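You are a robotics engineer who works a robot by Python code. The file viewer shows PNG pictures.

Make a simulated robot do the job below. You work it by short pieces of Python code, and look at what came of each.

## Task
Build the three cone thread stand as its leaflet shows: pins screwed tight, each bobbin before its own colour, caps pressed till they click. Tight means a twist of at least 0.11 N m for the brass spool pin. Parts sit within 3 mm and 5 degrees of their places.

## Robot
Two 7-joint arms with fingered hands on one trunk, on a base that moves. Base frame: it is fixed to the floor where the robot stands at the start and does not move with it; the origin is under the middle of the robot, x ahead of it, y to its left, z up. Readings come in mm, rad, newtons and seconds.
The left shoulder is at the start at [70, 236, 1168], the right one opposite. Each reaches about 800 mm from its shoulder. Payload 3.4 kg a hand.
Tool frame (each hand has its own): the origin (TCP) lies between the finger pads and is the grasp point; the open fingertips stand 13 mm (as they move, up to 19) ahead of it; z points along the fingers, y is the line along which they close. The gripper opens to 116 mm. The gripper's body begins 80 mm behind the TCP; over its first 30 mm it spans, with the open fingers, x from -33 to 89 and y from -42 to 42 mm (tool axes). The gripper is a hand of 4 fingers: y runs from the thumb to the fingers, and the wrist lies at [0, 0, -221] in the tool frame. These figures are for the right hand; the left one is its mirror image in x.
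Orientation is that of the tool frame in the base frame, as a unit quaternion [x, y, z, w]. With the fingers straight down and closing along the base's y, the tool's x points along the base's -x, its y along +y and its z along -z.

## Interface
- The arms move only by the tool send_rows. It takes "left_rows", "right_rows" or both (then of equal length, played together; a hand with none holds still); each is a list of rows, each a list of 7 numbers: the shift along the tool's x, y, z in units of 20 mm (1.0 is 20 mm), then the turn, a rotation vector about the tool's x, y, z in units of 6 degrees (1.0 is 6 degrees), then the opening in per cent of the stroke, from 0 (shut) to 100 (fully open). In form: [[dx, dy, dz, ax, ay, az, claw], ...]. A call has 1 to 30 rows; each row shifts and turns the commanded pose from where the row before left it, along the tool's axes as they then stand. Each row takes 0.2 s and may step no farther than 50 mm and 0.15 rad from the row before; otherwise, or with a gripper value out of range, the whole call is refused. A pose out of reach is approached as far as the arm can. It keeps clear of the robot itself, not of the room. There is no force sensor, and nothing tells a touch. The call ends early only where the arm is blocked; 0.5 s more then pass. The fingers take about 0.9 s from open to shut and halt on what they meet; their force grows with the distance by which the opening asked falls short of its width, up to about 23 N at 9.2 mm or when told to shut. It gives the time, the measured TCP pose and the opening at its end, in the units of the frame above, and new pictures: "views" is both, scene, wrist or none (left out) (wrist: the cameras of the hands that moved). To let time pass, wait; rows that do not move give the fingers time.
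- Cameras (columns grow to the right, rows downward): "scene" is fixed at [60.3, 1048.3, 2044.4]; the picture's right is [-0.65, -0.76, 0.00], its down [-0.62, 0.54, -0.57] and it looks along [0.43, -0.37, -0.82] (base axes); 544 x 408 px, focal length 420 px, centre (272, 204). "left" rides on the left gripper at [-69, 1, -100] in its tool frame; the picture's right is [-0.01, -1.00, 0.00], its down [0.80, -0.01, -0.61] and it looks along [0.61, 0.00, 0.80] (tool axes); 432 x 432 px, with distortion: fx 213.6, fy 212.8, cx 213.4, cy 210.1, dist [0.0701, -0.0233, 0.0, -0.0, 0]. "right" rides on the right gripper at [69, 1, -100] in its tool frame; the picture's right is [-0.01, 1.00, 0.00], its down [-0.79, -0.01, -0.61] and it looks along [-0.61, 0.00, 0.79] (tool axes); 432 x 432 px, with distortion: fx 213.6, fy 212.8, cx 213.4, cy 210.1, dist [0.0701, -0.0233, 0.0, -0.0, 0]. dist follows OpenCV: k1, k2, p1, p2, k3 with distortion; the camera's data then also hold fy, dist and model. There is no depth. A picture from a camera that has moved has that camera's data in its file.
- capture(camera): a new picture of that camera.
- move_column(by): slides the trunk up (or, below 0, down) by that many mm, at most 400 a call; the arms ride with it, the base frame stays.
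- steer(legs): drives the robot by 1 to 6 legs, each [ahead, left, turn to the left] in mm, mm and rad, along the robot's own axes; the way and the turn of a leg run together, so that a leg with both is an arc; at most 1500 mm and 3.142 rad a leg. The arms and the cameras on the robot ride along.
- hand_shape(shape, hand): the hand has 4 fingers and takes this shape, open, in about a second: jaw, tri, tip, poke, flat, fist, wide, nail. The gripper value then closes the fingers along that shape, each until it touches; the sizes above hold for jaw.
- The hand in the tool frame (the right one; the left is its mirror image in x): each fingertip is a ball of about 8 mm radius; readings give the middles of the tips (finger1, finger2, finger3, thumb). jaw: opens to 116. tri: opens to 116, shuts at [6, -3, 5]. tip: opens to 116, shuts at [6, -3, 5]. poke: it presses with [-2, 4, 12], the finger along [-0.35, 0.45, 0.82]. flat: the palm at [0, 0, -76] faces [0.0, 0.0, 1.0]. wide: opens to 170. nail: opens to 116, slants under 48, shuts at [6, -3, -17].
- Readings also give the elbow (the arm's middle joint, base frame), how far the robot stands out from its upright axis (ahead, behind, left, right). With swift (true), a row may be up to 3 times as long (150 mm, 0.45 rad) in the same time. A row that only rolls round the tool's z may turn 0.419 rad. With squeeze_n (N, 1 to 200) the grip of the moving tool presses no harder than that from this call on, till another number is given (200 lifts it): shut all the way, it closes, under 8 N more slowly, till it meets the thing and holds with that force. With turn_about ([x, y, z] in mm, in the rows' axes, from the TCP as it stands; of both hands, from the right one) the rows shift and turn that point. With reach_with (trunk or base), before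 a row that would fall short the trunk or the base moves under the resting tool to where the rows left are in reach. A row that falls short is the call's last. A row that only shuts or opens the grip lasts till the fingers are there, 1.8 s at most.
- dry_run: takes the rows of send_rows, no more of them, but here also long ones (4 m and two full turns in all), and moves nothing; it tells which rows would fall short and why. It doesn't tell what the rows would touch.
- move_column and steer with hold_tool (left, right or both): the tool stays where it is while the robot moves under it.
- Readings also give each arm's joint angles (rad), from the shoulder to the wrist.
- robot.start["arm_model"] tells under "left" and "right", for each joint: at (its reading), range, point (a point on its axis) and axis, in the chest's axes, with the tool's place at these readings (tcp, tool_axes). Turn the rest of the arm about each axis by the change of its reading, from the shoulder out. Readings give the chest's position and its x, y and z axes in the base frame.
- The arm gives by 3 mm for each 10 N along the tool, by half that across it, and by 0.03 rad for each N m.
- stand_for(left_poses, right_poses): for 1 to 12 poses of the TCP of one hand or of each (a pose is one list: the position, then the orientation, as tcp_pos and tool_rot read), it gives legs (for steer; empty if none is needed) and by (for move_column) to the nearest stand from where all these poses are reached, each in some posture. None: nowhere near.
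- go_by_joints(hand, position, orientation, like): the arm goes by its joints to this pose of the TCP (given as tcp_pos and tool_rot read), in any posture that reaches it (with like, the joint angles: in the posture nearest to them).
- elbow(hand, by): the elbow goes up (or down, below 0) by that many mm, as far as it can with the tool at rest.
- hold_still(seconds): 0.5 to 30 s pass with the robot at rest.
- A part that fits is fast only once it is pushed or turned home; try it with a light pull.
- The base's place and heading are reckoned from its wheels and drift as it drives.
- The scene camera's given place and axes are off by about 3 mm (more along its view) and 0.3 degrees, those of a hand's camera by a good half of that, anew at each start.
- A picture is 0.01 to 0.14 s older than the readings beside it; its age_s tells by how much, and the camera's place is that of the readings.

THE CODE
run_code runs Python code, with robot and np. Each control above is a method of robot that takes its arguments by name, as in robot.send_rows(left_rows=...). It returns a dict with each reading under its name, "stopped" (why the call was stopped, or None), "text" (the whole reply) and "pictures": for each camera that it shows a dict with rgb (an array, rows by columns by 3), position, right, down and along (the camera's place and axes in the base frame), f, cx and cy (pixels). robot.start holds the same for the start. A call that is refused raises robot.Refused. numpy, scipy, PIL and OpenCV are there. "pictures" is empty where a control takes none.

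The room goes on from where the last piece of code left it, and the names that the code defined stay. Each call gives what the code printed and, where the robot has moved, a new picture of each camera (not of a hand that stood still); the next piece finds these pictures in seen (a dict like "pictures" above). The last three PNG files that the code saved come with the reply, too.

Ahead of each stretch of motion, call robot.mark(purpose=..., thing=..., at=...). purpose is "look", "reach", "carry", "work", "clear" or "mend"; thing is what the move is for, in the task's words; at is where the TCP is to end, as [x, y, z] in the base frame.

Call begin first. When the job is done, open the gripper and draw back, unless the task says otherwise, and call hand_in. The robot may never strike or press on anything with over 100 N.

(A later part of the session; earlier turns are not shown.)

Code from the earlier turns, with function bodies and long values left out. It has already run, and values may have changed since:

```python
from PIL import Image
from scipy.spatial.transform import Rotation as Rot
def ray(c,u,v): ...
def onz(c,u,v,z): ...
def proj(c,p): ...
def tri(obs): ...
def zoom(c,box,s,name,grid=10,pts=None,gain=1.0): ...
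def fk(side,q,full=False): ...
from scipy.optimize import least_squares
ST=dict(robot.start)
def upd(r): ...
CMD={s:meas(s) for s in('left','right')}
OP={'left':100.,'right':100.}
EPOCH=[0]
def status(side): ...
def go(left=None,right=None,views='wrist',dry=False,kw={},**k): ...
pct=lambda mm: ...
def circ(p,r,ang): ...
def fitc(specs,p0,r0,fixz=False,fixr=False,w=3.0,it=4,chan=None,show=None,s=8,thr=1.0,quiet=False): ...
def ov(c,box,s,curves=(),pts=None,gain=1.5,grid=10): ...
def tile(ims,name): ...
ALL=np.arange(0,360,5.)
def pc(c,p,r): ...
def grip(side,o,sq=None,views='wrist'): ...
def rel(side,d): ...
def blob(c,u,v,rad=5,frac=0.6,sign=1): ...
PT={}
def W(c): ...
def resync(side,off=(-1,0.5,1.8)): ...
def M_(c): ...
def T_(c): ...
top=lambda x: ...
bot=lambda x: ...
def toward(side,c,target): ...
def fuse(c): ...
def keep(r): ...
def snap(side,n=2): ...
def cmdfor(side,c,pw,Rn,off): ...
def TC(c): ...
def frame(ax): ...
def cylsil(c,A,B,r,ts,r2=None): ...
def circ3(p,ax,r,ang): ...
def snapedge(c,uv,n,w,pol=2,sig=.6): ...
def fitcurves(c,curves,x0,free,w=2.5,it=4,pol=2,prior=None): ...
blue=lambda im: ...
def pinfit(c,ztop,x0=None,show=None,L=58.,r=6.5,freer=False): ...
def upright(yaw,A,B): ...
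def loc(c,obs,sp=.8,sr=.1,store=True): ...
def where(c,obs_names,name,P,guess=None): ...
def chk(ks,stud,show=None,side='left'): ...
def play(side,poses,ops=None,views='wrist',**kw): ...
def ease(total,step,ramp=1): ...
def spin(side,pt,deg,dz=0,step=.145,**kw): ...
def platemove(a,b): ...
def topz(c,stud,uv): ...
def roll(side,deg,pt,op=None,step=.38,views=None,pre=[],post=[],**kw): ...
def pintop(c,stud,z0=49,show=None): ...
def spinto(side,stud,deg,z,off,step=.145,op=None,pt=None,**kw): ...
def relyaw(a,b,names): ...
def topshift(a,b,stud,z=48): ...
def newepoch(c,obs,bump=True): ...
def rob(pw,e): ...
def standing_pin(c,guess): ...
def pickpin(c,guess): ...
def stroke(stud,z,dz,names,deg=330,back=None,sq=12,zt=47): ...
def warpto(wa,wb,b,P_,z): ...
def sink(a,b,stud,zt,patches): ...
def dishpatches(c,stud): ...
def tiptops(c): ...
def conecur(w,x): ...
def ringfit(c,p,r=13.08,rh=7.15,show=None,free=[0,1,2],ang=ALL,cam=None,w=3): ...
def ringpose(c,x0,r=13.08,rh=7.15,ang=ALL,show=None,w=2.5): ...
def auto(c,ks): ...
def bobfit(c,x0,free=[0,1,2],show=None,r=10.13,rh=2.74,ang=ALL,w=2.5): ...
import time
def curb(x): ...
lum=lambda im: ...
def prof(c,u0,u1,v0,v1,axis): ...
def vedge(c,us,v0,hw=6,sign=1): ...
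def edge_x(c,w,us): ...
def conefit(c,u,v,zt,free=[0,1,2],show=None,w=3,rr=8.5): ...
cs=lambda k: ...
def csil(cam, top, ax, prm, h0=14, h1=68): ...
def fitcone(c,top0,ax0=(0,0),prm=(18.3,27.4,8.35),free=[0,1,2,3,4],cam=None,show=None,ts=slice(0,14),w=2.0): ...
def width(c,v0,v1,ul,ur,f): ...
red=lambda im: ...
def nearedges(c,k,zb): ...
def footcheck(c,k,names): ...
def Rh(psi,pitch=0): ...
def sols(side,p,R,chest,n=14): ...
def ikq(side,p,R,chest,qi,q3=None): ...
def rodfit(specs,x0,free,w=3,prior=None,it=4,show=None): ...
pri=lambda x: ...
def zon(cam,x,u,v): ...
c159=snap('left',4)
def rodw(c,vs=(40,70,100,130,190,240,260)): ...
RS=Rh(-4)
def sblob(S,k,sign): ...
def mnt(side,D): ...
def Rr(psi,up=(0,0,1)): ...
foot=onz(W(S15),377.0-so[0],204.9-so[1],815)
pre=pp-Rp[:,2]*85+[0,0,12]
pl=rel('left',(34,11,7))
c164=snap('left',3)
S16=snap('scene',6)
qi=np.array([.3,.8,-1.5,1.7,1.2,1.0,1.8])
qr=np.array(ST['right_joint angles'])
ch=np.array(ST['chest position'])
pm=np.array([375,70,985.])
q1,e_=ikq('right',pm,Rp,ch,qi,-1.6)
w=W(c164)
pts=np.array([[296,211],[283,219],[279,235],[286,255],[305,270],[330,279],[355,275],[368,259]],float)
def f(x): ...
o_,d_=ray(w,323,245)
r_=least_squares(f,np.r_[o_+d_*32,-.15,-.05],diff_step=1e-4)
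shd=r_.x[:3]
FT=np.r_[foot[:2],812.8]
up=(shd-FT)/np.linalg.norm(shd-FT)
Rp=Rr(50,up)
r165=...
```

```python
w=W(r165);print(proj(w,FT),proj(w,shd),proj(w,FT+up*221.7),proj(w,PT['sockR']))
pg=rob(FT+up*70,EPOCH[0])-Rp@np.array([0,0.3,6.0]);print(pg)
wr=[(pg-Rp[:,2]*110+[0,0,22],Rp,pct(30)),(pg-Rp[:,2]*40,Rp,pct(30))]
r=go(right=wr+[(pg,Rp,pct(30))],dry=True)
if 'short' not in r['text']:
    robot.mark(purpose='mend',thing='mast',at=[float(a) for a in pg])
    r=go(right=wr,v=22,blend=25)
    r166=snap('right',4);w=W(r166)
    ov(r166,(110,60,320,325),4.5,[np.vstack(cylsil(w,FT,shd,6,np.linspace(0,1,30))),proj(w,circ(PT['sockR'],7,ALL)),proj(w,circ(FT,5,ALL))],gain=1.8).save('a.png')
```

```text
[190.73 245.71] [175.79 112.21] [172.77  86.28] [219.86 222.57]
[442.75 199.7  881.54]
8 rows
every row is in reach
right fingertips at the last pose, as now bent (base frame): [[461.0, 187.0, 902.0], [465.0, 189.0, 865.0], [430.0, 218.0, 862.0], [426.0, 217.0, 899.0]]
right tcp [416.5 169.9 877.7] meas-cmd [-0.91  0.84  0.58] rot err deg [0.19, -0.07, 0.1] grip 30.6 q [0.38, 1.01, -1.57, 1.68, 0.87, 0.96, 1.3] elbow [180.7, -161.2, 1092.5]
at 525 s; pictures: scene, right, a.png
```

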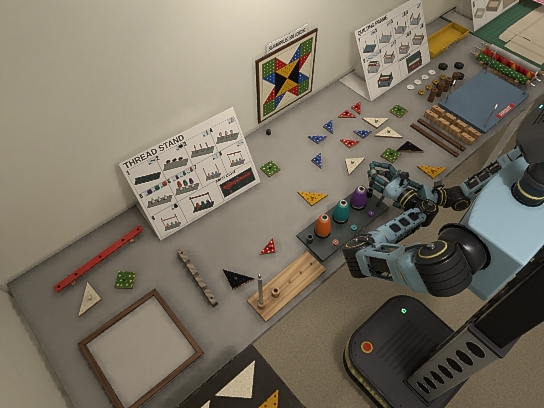

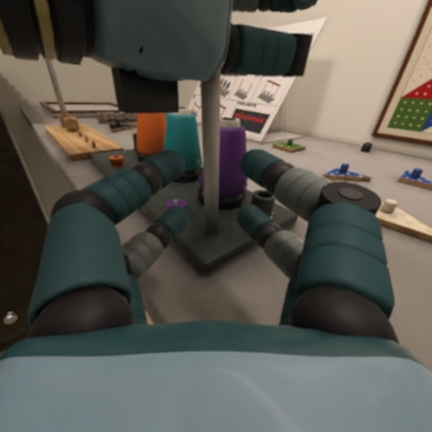

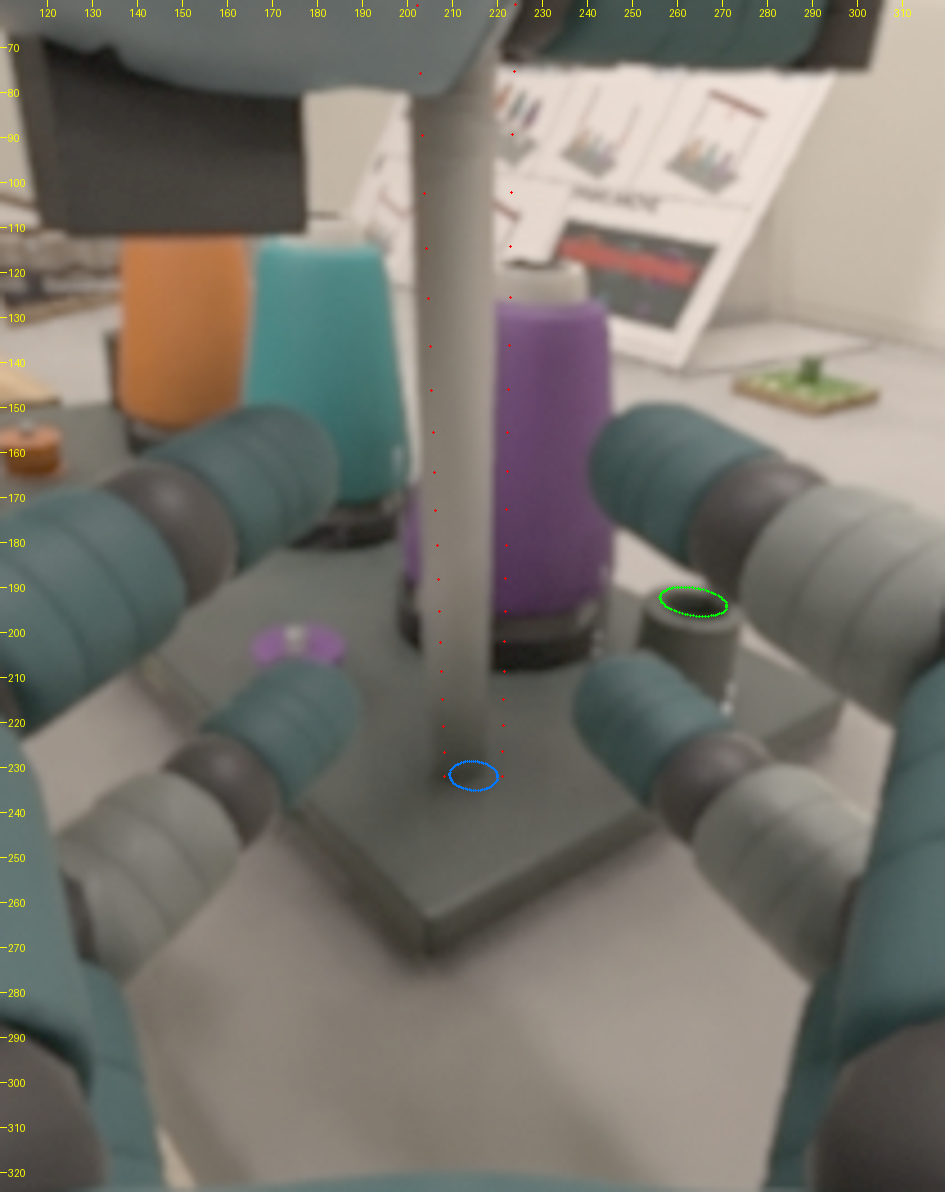

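```python
wl_=W(c164);Lp,LR=wl_['tcp'],wl_['R']
for u,v in((120,111),(178,111),(178,80),(117,70),(207,80)):
    o_,d_=ray(w,u,v);out=[]
    for ty in(-25,-15,0):
        s=(ty-(o_-Lp)@LR[:,1])/(d_@LR[:,1]);p=o_+d_*s;out.append((np.round(LR.T@(p-Lp)).tolist(),np.round(p).tolist()))
    print(u,v,out)
ob={}
x=fitc([(w,ALL,1)],PT['sockR'],6.8,fixz=True,w=2);ob['sockR']=(*proj(w,x[:3]),.4);ob['peg3']=(*blob(r166,175,200,5,.6),.5)
w=loc(r166,ob,store=False)
prof(r166,208,215,222,242,'v')
for v in(90,105,135,160,185,205,220): print(v,width(r166,v-2,v+2,203,219,lum))
ov(r166,(195,205,230,245),20,gain=2.2,grid=5).save('a.png')
```

```text
120 111 [([45.0, -25.0, -131.0], [381.0, 192.0, 920.0]), ([47.0, -15.0, -128.0], [385.0, 202.0, 918.0]), ([49.0, 0.0, -124.0], [390.0, 217.0, 916.0])]
178 111 [([46.0, -25.0, -103.0], [409.0, 190.0, 919.0]), ([47.0, -15.0, -98.0], [415.0, 200.0, 918.0]), ([49.0, 0.0, -90.0], [424.0, 214.0, 916.0])]
178 80 [([33.0, -25.0, -102.0], [410.0, 190.0, 932.0]), ([33.0, -15.0, -97.0], [416.0, 200.0, 932.0]), ([33.0, 0.0, -89.0], [425.0, 214.0, 932.0])]
117 70 [([31.0, -25.0, -129.0], [383.0, 192.0, 934.0]), ([31.0, -15.0, -127.0], [386.0, 202.0, 934.0]), ([31.0, 0.0, -122.0], [391.0, 217.0, 934.0])]
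207 80 [([32.0, -25.0, -86.0], [426.0, 189.0, 933.0]), ([32.0, -15.0, -79.0], [434.0, 199.0, 933.0]), ([32.0, 0.0, -69.0], [445.0, 213.0, 933.0])]
circle [504.05, 194.77, 844.0, 6.46] rms px 0.53 n 66
loc [ 0.25  0.71  0.75  0.04  0.   -0.01] res {'sockR': [-0.2, 0.2], 'peg3': [0.2, -0.7]}
222:28 223:27 224:26 225:24 226:23 227:22 228:21 229:20 230:19 231:18 232:16 233:17 234:22 235:26 236:29 237:31 238:34 239:35 240:36 241:38
90 (np.float64(200.52), np.float64(220.52), np.float64(20.0))
105 (np.float64(200.88), np.float64(219.82), np.float64(18.94))
135 (np.float64(201.88), np.float64(219.6), np.float64(17.72))
160 (np.float64(200.72), np.float64(219.0), np.float64(18.28))
185 (np.float64(203.38), np.float64(218.68), np.float64(15.3))
205 (np.float64(203.72), np.float64(218.28), np.float64(14.56))
220 (np.float64(204.86), np.float64(217.6), np.float64(12.74))
at 525 s; pictures: a.png
```

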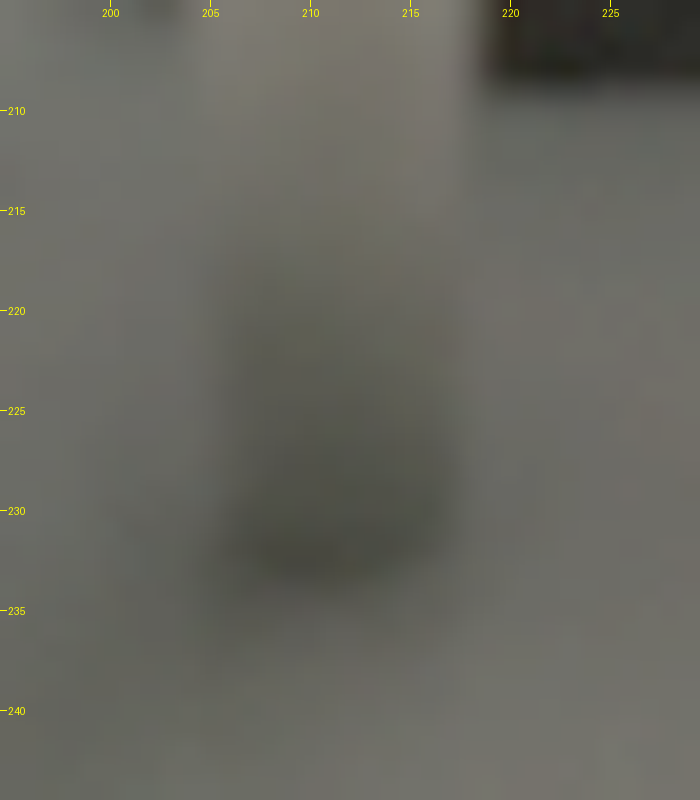

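```python
for rr_,zz in((6,815.5),(5,812.8),(4.5,812.8)):
    p=onz(w,211.2,233.9,zz);hd=(p-w['position']);hd[2]=0;hd/=np.linalg.norm(hd);print(rr_,p+hd*rr_)
# the shoulder from its ring alone, and the tip
wl_=W(c164)
def f(x):
    uv=proj(wl_,circ3(x[:3],up,5.8,np.arange(0,360,1.)));return np.array([np.linalg.norm(uv-p,axis=1).min() for p in pts])
r_=least_squares(f,shd,diff_step=1e-5);print(r_.x,np.round(r_.fun,1))
w5=W(r165);prof(r165,171,176,82,120,'v');print(tri([(w5,173.6,87.5),(wl_,421,66)]),tri([(w5,176.2,112),(wl_,323,245)]))
ov(r165,(160,80,200,130),14,[proj(w5,np.array([shd,FT+up*221.7]))],gain=1.5,grid=5).save('a.png')
```

```text
6 [453.08 209.95 815.5 ]
5 [454.77 211.86 812.8 ]
4.5 [454.44 211.49 812.8 ]
[ 430.33  199.28 1011.2 ] [1.1 0.6 1.7 1.2 0.8 0.6 1.5 0.7]
82:144 83:144 84:144 85:144 86:144 87:146 88:145 89:130 90:114 91:107 92:102 93:99 94:96 95:93 96:89 97:86 98:84 99:84 100:85 101:85 102:84 103:84 104:83 105:84 106:83 107:82 108:81 109:80 110:78 111:75 112:73 113:70 114:68 115:67 116:67 117:67 118:69 119:68
(array([ 429.82,  197.86, 1031.49]), [0.2, 0.2]) (array([ 431.23,  197.9 , 1010.01]), [0.5, 0.5])
at 525 s; pictures: a.png
```

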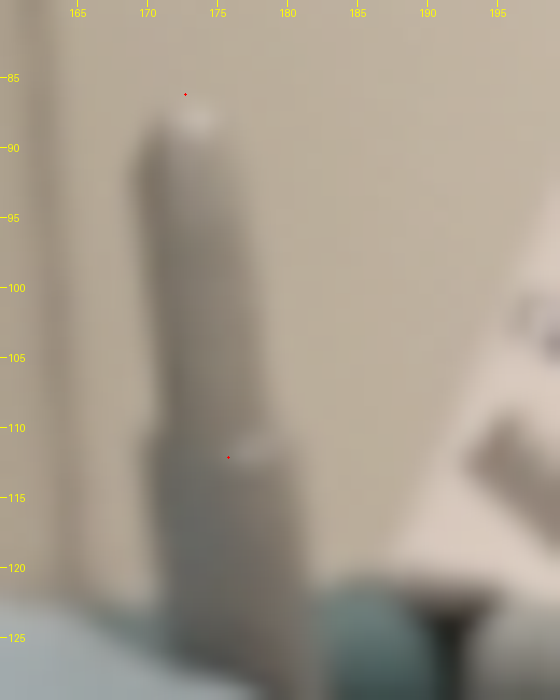

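```python
FT=np.array([453.7,210.7,812.8]);shd=np.array([431.0,198.4,1010.4]);up=(shd-FT)/np.linalg.norm(shd-FT);Rp=Rr(50,up)
pg=cmdfor('right',r166,FT+up*70,Rp,[0,0.3,6.3]);print(pg)
r=go(right=[(pg-Rp[:,2]*15,Rp,pct(28)),(pg,Rp,pct(24))],v=12,blend=8)
r167=snap('right',4);w=W(r167)
x=fitc([(w,ALL,1)],PT['sockR'],6.8,fixz=True,w=2,show='b.png')
ov(r167,(150,130,300,300),6.5,[np.vstack(cylsil(w,FT,shd,6,np.linspace(0,1,40))),proj(w,circ(PT['sockR'],6.8,ALL)),proj(w,circ(FT,5,ALL)),proj(w,PT['peg3'])],gain=2).save('a.png')
print(w['tcp'],w['R'].T@(FT+up*70-w['tcp']),r167['tips']);prof(r167,209,216,255,285,'v')
```

```text
[441.87 200.92 880.66]
right tcp [440.9 201.2 881.7] meas-cmd [-0.97  0.28  1.04] rot err deg [0.32, 0.03, -0.1] grip 22.6 q [0.4, 0.92, -1.54, 1.65, 0.9, 0.89, 1.3] elbow [190.6, -146.7, 1074.9]
circle [507.2, 196.04, 844.0, 8.12] rms px 0.58 n 64
[441.44 200.89 881.06] [ 0.28 -0.19  7.05] [[ 19.5  20.6   5.4]
 [-19.3  19.8   4. ]
 [-19.  -20.    4.6]
 [ 18.6 -20.2   4.8]]
255:27 256:26 257:24 258:23 259:21 260:20 261:18 262:16 263:15 264:14 265:13 266:13 267:12 268:11 269:10 270:10 271:10 272:12 273:15 274:18 275:20 276:23 277:24 278:26 279:27 280:28 281:29 282:30 283:31 284:32
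at 527 s; pictures: scene, right, b.png, a.png
```

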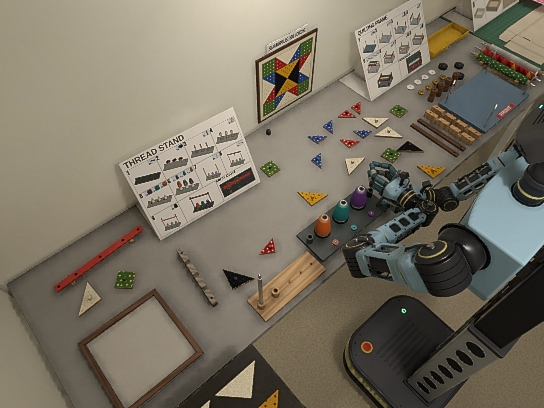

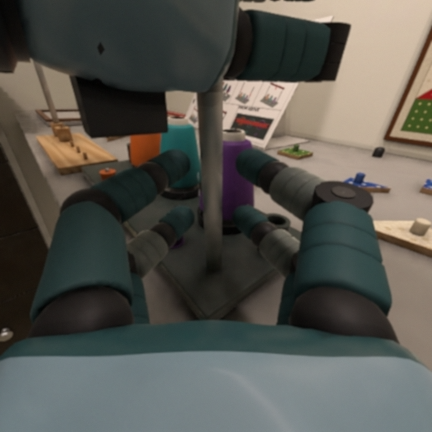

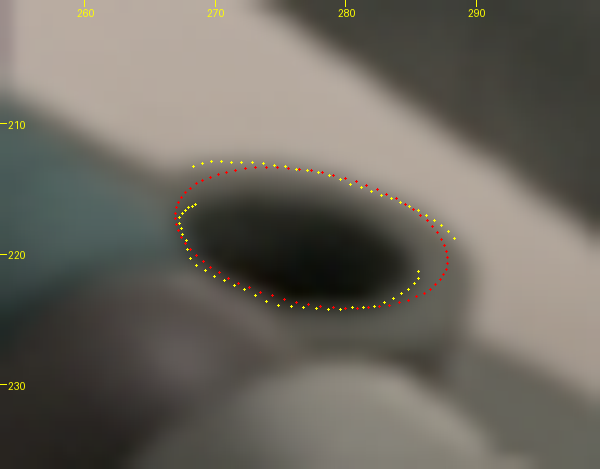

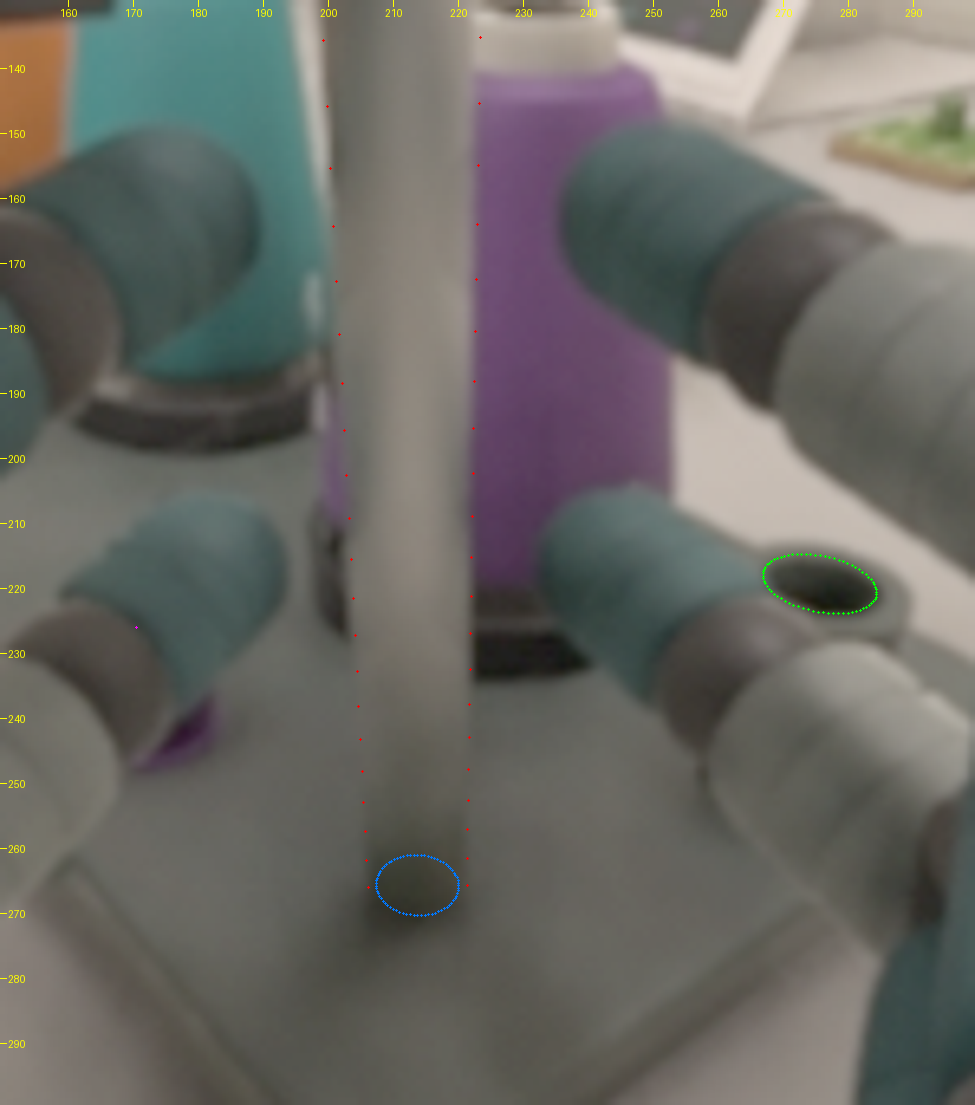

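```python
def rodw(c,vs=(100,115,130,185,192,240,250),z0=5):
    out=[];t=TC(c)
    for v in vs:
        o_,d_=ray(t,213,v);q=o_+d_*(z0-o_[2])/d_[2]
        pr_=sorted([s[0][0] for s in cylsil(t,np.array([q[0],0,z0*1.]),np.array([q[0]+100,0,z0*1.]),6,[0,.001])])
        a,b,wd=width(c,v-3,v+3,*pr_,lum);o_,d_=ray(t,(a+b)/2,v);q=o_+d_*(z0-o_[2])/d_[2]
        out.append((v,round(float(q[0])),round(float(q[1]),2),round(float(wd-(pr_[1]-pr_[0])),2)))
    print('v,x,y,dw',out)
rodw(r167)
r=grip('right',0,sq=7,views=None);time.sleep(.7)
r168=snap('right',4);print(r168['tips']);rodw(r168);prof(r168,209,216,262,282,'v')
c169=snap('left',3)
tile([ov(r167,(170,85,260,290),4.5,gain=2),ov(r168,(170,85,260,290),4.5,gain=2),ov(c169,(230,40,432,340),3.07,gain=1.2)],'a.png')
```

```text
v,x,y,dw [(100, 49, -0.03, 2.15), (115, 42, -0.84, -1.38), (130, 36, -0.84, -1.23), (185, 5, -0.61, 0.17), (192, 0, -1.04, 1.71), (240, -39, 0.92, -3.35), (250, -50, 2.18, 0.01)]
right tcp [440.9 201.1 881.6] meas-cmd [-0.97  0.18  0.94] rot err deg [0.35, -0.05, -0.07] grip 8.2 q [0.4, 0.92, -1.54, 1.65, 0.9, 0.89, 1.3] elbow [190.6, -146.7, 1074.9]
[[ 19.   11.1   4.9]
 [-18.9  10.8   4.1]
 [-19.1 -12.1   5.5]
 [ 18.8 -11.9   4.4]]
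v,x,y,dw [(100, 49, 0.0, 2.35), (115, 42, -0.9, -1.58), (130, 36, -0.83, -1.15), (185, 5, -0.61, 0.11), (192, 0, -1.09, 1.55), (240, -39, 0.19, -1.39), (250, -50, 0.78, -2.55)]
262:19 263:17 264:16 265:15 266:15 267:14 268:13 269:12 270:11 271:12 272:14 273:16 274:19 275:21 276:23 277:24 278:25 279:25 280:26 281:26
at 528 s; pictures: scene, right, a.png
```

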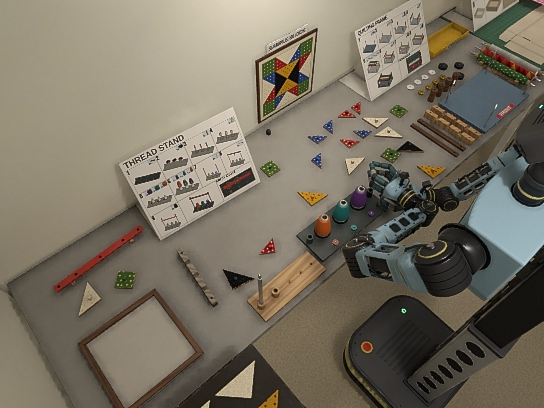

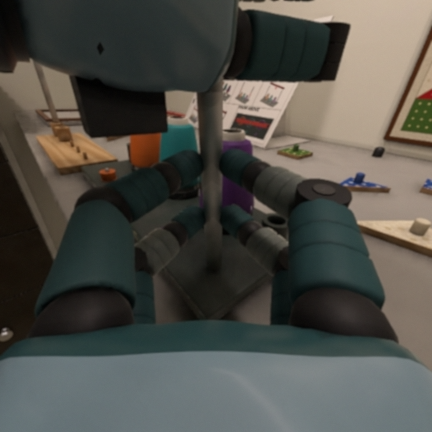

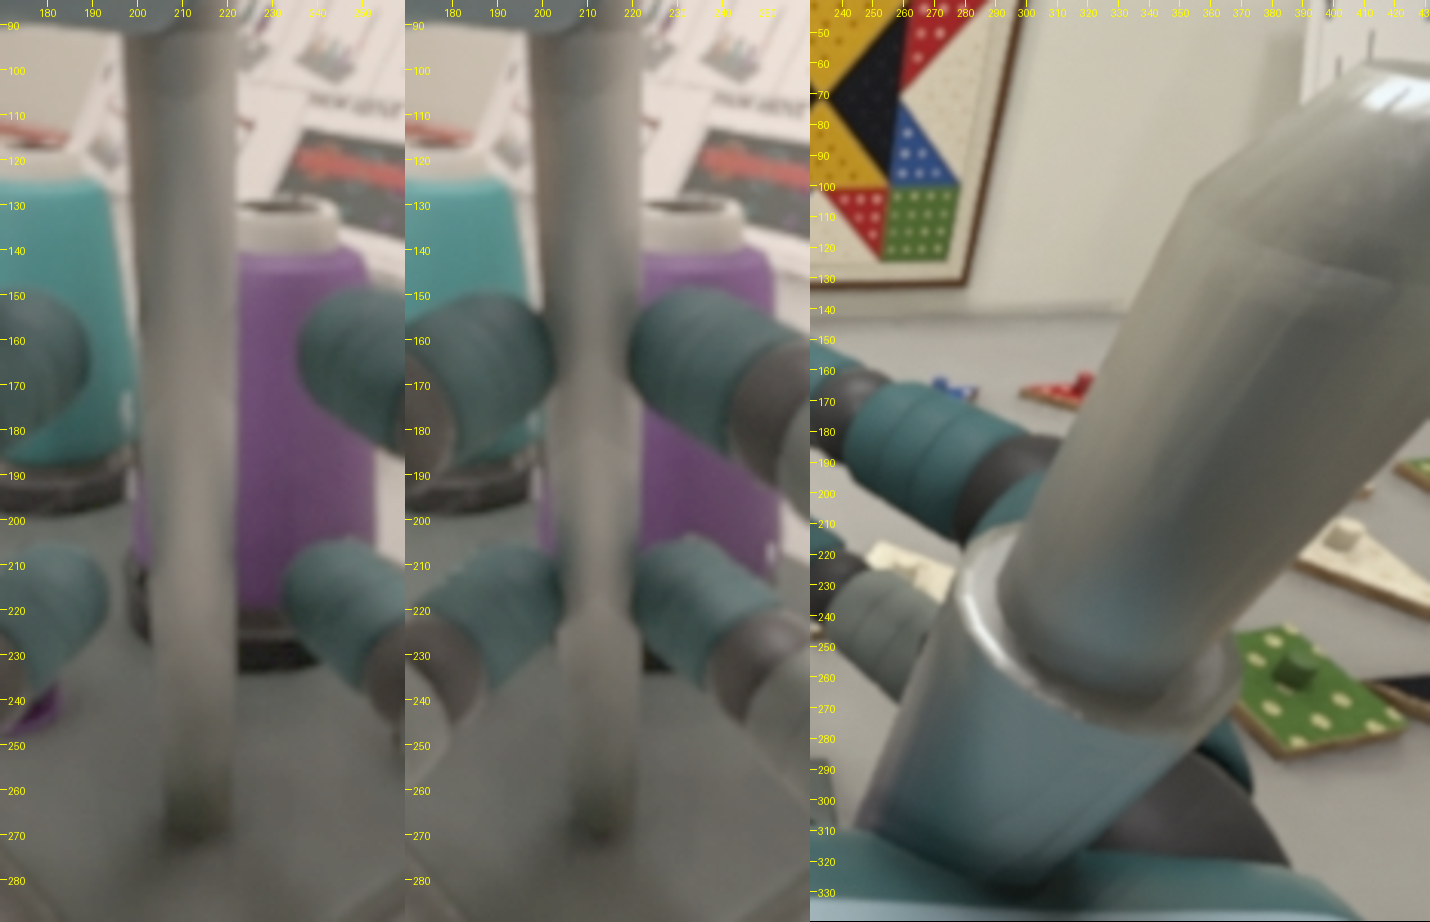

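```python
def gapmodel(c,tipA,tipB,rodz,rody,R_=7.7,rr_=6.):
    t=TC(c);v0=proj(t,(np.array(tipA)+tipB)/2)[1];best=1e9
    for v in np.arange(v0-6,v0+8,1.):
        us=np.arange(195,230,.1);D=np.array([ray(t,u,v)[1] for u in us]);o_=t['position']
        def sph(p):
            b=D@(p-o_);q=b*b-((p-o_)@(p-o_)-R_*R_);return np.where(q>0,b-np.sqrt(np.abs(q)),1e9)
        a=D[:,1]**2+D[:,2]**2;oy,oz=o_[1]-rody,o_[2]-rodz;b=-(D[:,1]*oy+D[:,2]*oz);q=b*b-a*(oy*oy+oz*oz-rr_*rr_);tr=np.where(q>0,(b-np.sqrt(np.abs(q)))/a,1e8)
        vis=tr<np.minimum(sph(np.array(tipA,float)),sph(np.array(tipB,float)));best=min(best,vis.sum()*.1)
    return round(best,1)
for dl in(-3,-1.5,0,1.5,3,4.5): print(dl,gapmodel(r168,[19,11,4.7],[19,-12,4.7],4.7+dl,-.5),gapmodel(r168,[-19,11,4.7],[-19,-12,4.7],4.7+dl,-.5),'| left',gapmodel(c159,[-19,11.5,4.2],[-19,-10,4.2],4.2+dl,.8),gapmodel(c159,[19,11.5,4.2],[19,-10,4.2],4.2+dl,.8))
tile([ov(r168,(190,145,235,235),10,gain=2.2,grid=5),ov(c159,(188,145,233,235),10,gain=2.2,grid=5),ov(r167,(180,145,245,235),10,gain=2.2,grid=5)],'a.png')
```

```text
-3 22.1 18.2 | left 20.9 17.3
-1.5 20.3 16.7 | left 18.7 15.5
0 18.3 15.1 | left 16.4 13.6
1.5 16.5 13.6 | left 14.2 11.8
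3 15.1 12.5 | left 12.5 10.3
4.5 14.4 11.9 | left 11.5 9.5
at 528 s; pictures: a.png
```

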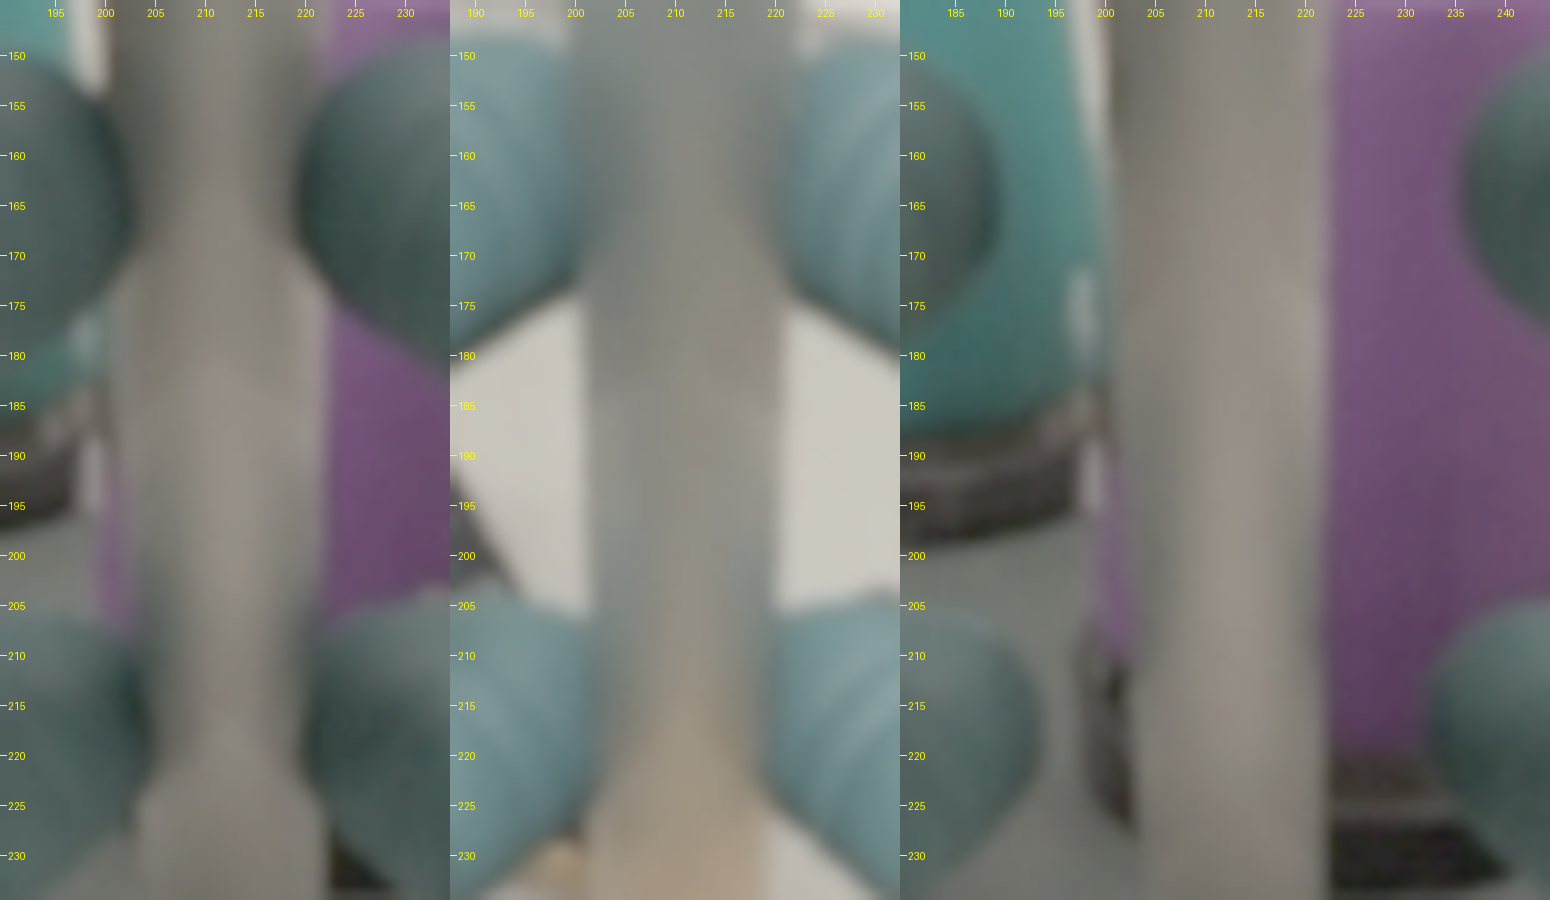

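```python
RR=Rr(50);pr0=CMD['right'][0].copy();FOr=np.array([-70,-0.3,6.0]);ft0=pr0+Rp@FOr
pr1=ft0+[0,0,36]-RR@FOr
pl0=CMD['left'][0].copy();pl1=pl0+[-9,0,47]
wr=[(pr0+[0.5,0.3,5],Rp,0.),(pr1,RR,0.)];wl=[(pl0+[-3,-1,8],RS,0.),(pl1,RS,0.)]
dS=rob(PT['sockR'],EPOCH[0])-ft0;dS[2]=0
r=go(left=wl+[(pl1+dS,RS,0.)],right=wr+[(pr1+dS,RR,0.)],dry=True)
if 'short' not in r['text']:
    robot.mark(purpose='carry',thing='mast',at=[float(a) for a in pr1+dS])
    r=go(left=wl,right=wr,v=7,blend=4)
    r170=snap('right',4);c171=snap('left',3);print(r170['tips'])
    tile([ov(r170,(190,145,235,290),6,gain=2.2,grid=5),ov(c171,(130,40,300,330),3,gain=1.2)],'a.png')
```

```text
5 rows
every row is in reach
left fingertips at the last pose, as now bent (base frame): [[561.0, 199.0, 1032.0], [561.0, 200.0, 994.0], [560.0, 190.0, 994.0], [560.0, 189.0, 1031.0]]
right fingertips at the last pose, as now bent (base frame): [[513.0, 188.0, 937.0], [513.0, 188.0, 899.0], [496.0, 203.0, 899.0], [495.0, 202.0, 937.0]]
left tcp [ 504.2  207.3 1013.5] meas-cmd [-0.1  0.9  0.6] rot err deg [0.0, 0.08, 0.11] grip 0.1 q [0.89, 0.08, -1.82, 1.75, -0.7, -1.74, -3.01] elbow [329.7, 519.8, 1073.1]
right tcp [449.1 206.3 918.3] meas-cmd [-0.69  1.07  0.34] rot err deg [0.14, -0.11, -0.06] grip 8.9 q [0.46, 1.06, -1.51, 1.91, 1.09, 0.65, 1.2] elbow [188.5, -174.0, 1106.0]
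[[ 19.   11.1   4.9]
 [-19.7  10.9   3.7]
 [-19.1 -12.1   5.5]
 [ 18.8 -11.9   4.4]]
at 530 s; pictures: scene, right, left, a.png
```

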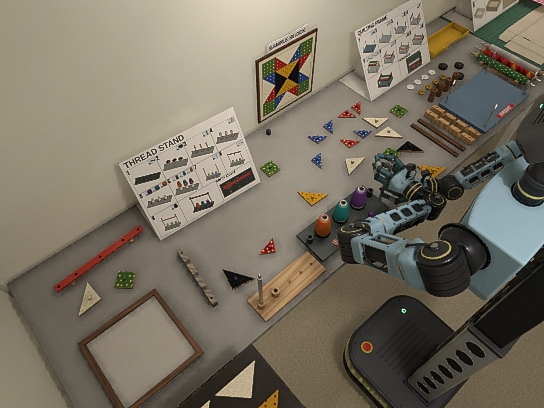

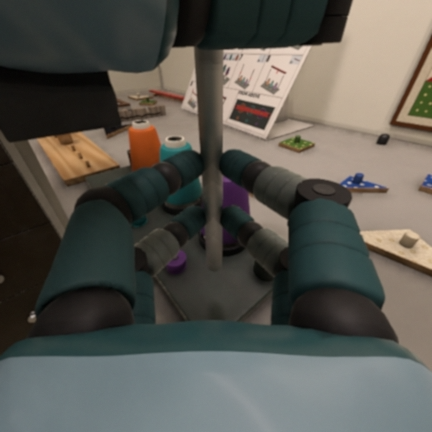

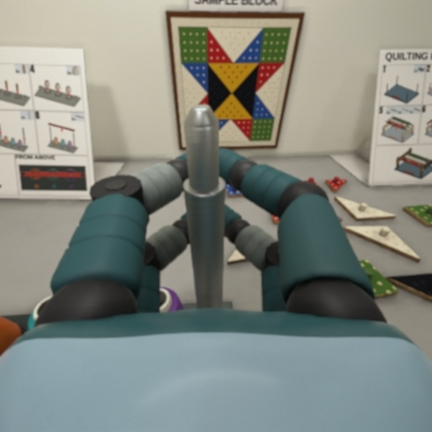

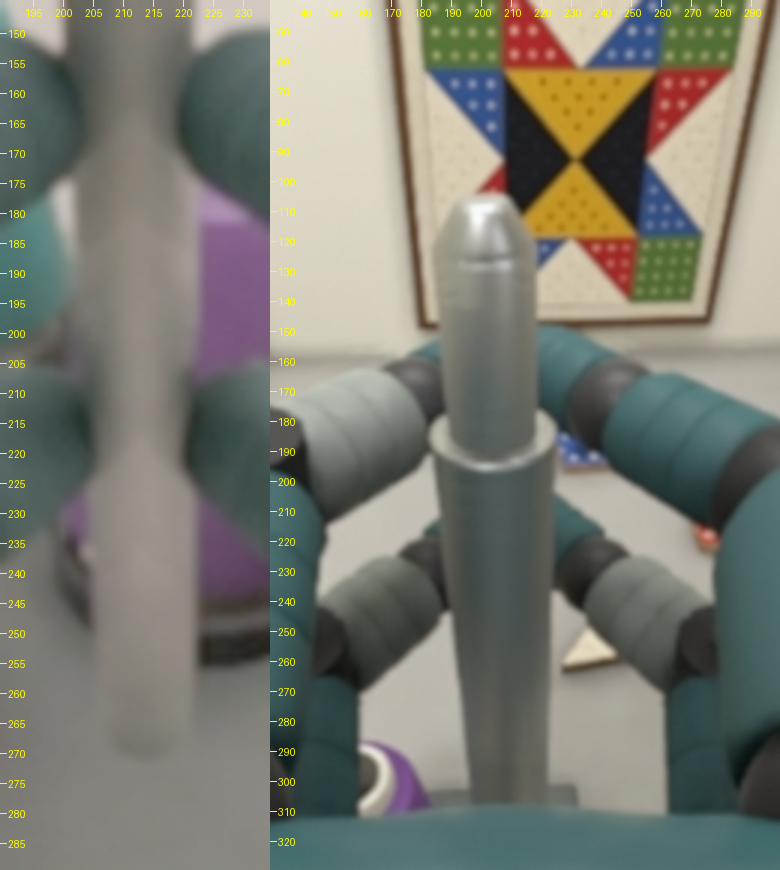

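```python
def shoulder(c,p0,show=None):
    w_=W(c)
    def cur(x): return cylsil(w_,x[:3]-[0,0,2],x[:3]-[0,0,16],6.,np.linspace(0,1,10))+[proj(w_,circ(x[:3],6.,np.arange(150,211,6)-4))]
    x,rms,e=fitcurves(w_,cur,p0,[0,1,2],w=3)
    print('shoulder',x,round(rms,2))
    if show is not None:
        uv=np.vstack(cur(x));lo=uv.min(0).astype(int)-14;hi=uv.max(0).astype(int)+14;show.append(ov(c,(lo[0],lo[1],hi[0],hi[1]),600/max(hi-lo),cur(x),e))
    return x
wl_=W(c171);o_,d_=ray(wl_,204,186);p0=o_+d_/(d_@wl_['along'])*(12*213.6/42.5);sh=[];sp=shoulder(c171,p0,sh)
w=W(r170);t=TC(r170);prof(r170,211,217,262,278,'v')
for v in(245,255,262): print(v,width(r170,v-2,v+2,205.5,222,lum))
o_,d_=ray(t,213.7,271.3)
for fx in(-69,-67,-65): q=o_+d_*(fx-o_[0])/d_[0]+[0,0,6];print(q,w['tcp']+w['R']@q)
print(w['tcp']+w['R']@np.array([0,-.5,5.9]))
tile(sh,'a.png')
```

```text
shoulder [ 453.43  213.37 1049.78] 0.38
262:55 263:54 264:54 265:53 266:52 267:50 268:48 269:47 270:47 271:52 272:58 273:59 274:59 275:60 276:60 277:60
245 (np.float64(204.92), np.float64(222.08), np.float64(17.16))
255 (np.float64(205.68), np.float64(221.98), np.float64(16.3))
262 (np.float64(205.2), np.float64(221.58), np.float64(16.38))
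[-69.     0.02   6.89] [453.87 211.59 849.13]
[-67.     0.03   5.4 ] [452.92 210.44 851.12]
[-65.     0.04   3.91] [451.97 209.29 853.12]
[452.64 210.98 918.13]
at 530 s; pictures: a.png
```

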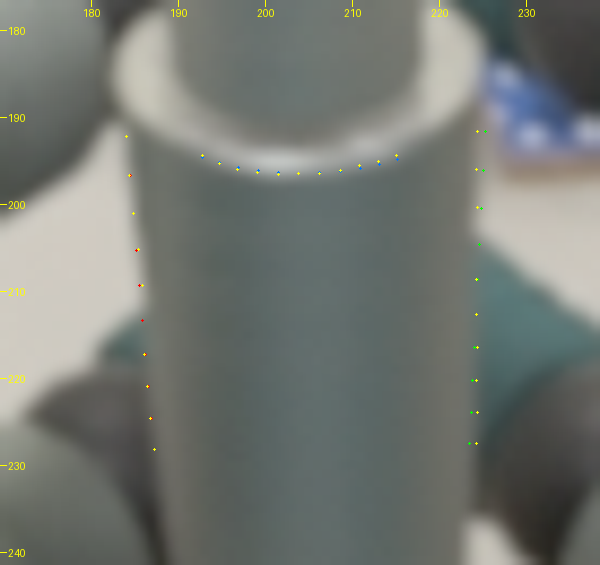

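```python
FOr=np.array([-69,0.05,4.7]);RR2=Rot.from_rotvec(np.radians([1.0,-0.3,0])).as_matrix()@RR
pr2=cmdfor('right',r170,PT['sockR']+[0,0,4.5],RR2,FOr);d=pr2-CMD['right'][0];print(d)
r=go(left=[(CMD['left'][0]+[d[0],d[1]-1,0],RS,0.)],right=[(pr2,RR2,0.)],v=12)
r172=snap('right',4);c173=snap('left',3);w=W(r172);print(r172['tips'])
cur=[proj(w,circ(PT['sockR'],r_,ALL)) for r_ in(6.8,11)]+[proj(w,circ(PT['sockR']-[0,0,31.2],11,ALL))]
tile([ov(r172,(190,145,235,235),9.5,gain=2.2,grid=5),ov(r172,(188,245,240,310),13,cur,gain=2.4,grid=5)],'a.png')
sp=shoulder(c173,sp+[d[0],d[1]-2,0])
```

```text
[ 52.54 -14.79  -0.69]
left tcp [ 556.5  191.9 1013.4] meas-cmd [-0.34  1.29  0.5 ] rot err deg [0.01, 0.16, 0.11] grip 0.1 q [0.93, 0.03, -1.76, 1.57, -0.65, -1.59, -2.97] elbow [336.2, 508.2, 1081.9]
right tcp [501.6 190.4 919.2] meas-cmd [-0.73 -0.04  1.93] rot err deg [-0.02, 0.31, 0.12] grip 8.9 q [0.58, 1.01, -1.52, 1.76, 1.0, 0.64, 1.42] elbow [209.2, -163.6, 1105.5]
[[ 19.   11.1   4.9]
 [-19.7  10.9   3.7]
 [-19.1 -12.1   5.5]
 [ 18.8 -11.9   4.4]]
shoulder [ 500.67  197.05 1053.12] 0.33
at 532 s; pictures: scene, right, left, a.png
```

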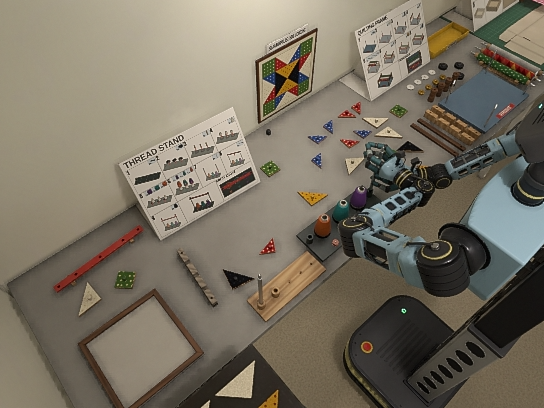

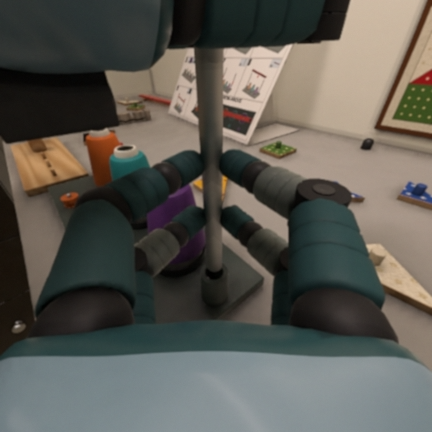

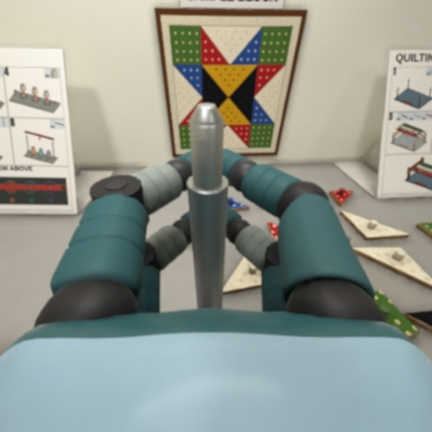

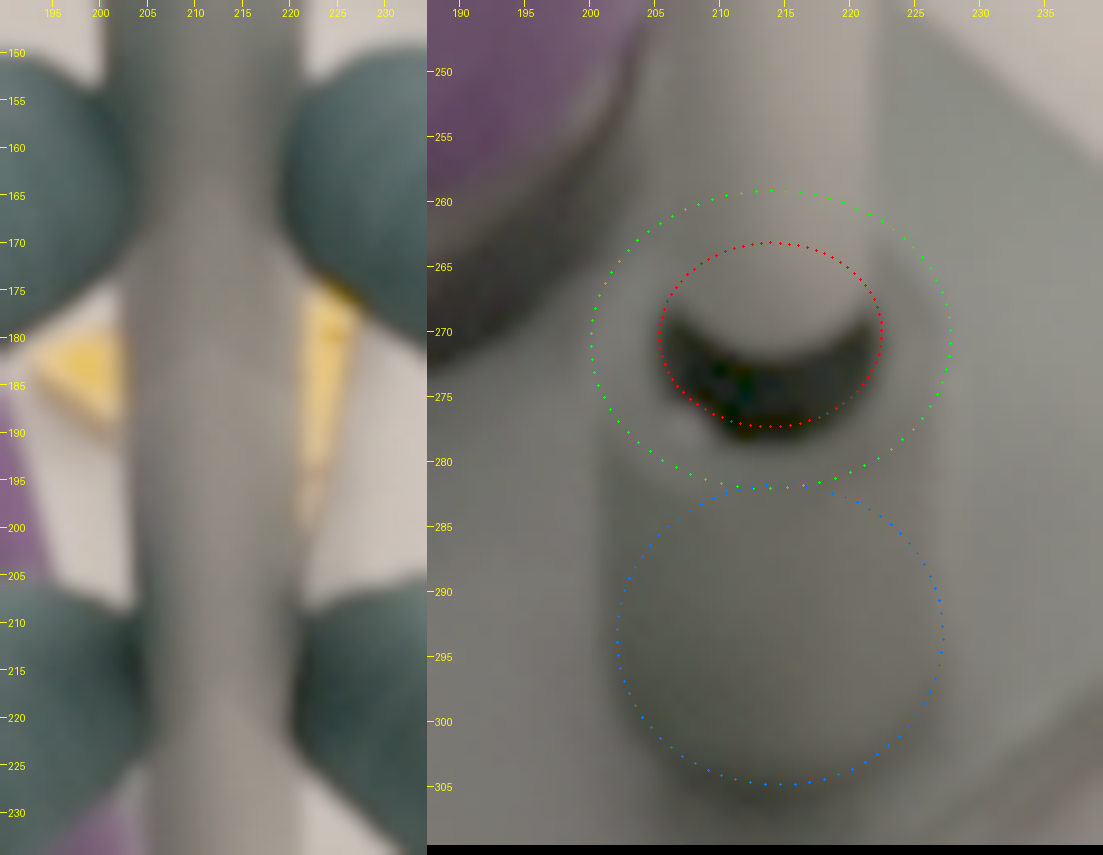

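```python
x=fitc([(w,np.arange(150,312,6),1)],PT['sockR'],6.8,fixz=True,fixr=True,w=3)
ft=w['tcp']+w['R']@FOr;print('foot',ft,'socket',x[:3],PT['sockR'])
wl_=W(c173);d_=sp-wl_['position'];print('shoulder at known z',wl_['position']+d_*((ft[2]+200.6)-wl_['position'][2])/d_[2])
d=x[:3]-ft;d[2]=0;d-=0.3*np.array([np.cos(np.radians(50)),np.sin(np.radians(50)),0])*(-1);print(d)
p0=CMD['right'][0].copy();dz=843.9-ft[2]
r=go(right=[(p0+d+[0,0,dz+3],RR2,0.),(p0+d+[0,0,dz-6],RR2,0.)],v=3,blend=1)
r174=snap('right',4);c175=snap('left',3);w=W(r174);print(r174['tips'])
cur=[proj(w,circ(PT['sockR'],r_,ALL)) for r_ in(6.8,11)]
tile([ov(r174,(190,145,235,235),9.5,gain=2.2,grid=5),ov(r174,(188,240,240,305),13,cur,gain=2.4,grid=5)],'a.png')
sp2=shoulder(c175,sp+[d[0],d[1],dz-6])
```

```text
circle [504.27, 195.12, 844.0, 6.8] rms px 0.27 n 27
foot [504.47 195.45 848.86] socket [504.27 195.12 844.  ] [505.23 196.25 844.  ]
shoulder at known z [ 507.08  196.69 1049.46]
[-0.01 -0.1   0.  ]
right tcp [501.7 190.5 907.6] meas-cmd [-0.62  0.16  1.29] rot err deg [0.19, 0.23, 0.12] grip 8.9 q [0.57, 0.99, -1.52, 1.72, 0.98, 0.67, 1.44] elbow [214.2, -157.3, 1102.9]
[[ 19.   11.1   4.9]
 [-19.7  10.9   3.7]
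 [-19.1 -12.1   5.5]
 [ 18.8 -11.9   4.4]]
shoulder [ 506.8   197.28 1036.97] 0.46
at 534 s; pictures: scene, right, left, a.png
```

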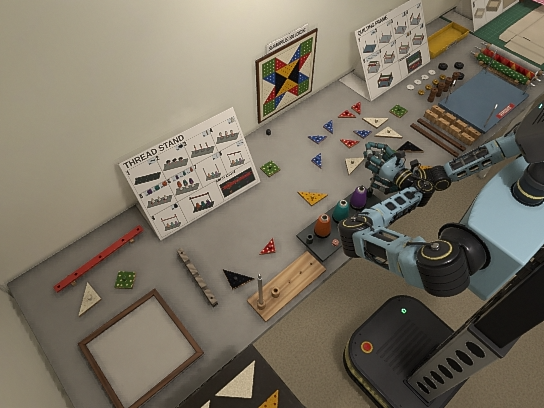

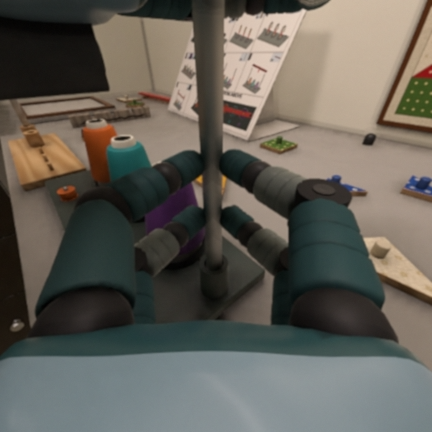

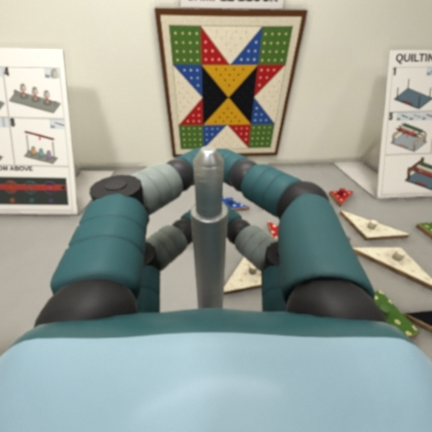

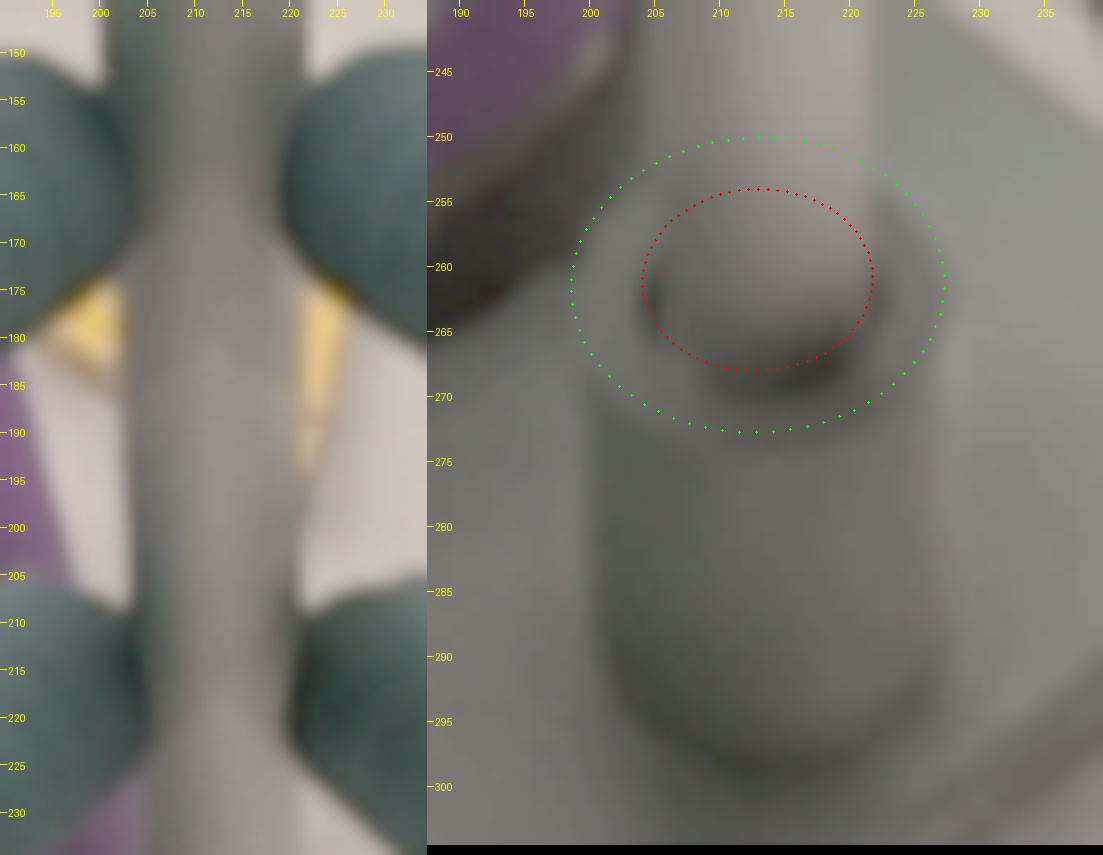

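```python
r=go(right=[(rel('right',(0.3,0.2,-26.5)),RR2,0.)],v=5)
r176=snap('right',4);c177=snap('left',3);w=W(r176);print(r176['tips'])
sp3=shoulder(c177,sp2+[0,0,-24.5])
tile([ov(r176,(190,145,235,290),6,gain=2.2,grid=5),ov(c177,(160,180,260,330),5.8,gain=1.3)],'a.png')
```

```text
right tcp [501.4 190.  880.4] meas-cmd [-1.22 -0.54  0.59] rot err deg [0.12, 0.2, 0.2] grip 9.0 q [0.56, 0.92, -1.54, 1.61, 0.94, 0.72, 1.47] elbow [218.7, -148.1, 1089.6]
[[ 19.5  10.7   4.2]
 [-19.7  10.9   3.7]
 [-19.3 -11.8   3.3]
 [ 18.8 -11.9   4.4]]
shoulder [ 508.78  196.61 1009.93] 0.54
at 536 s; pictures: scene, right, a.png
```

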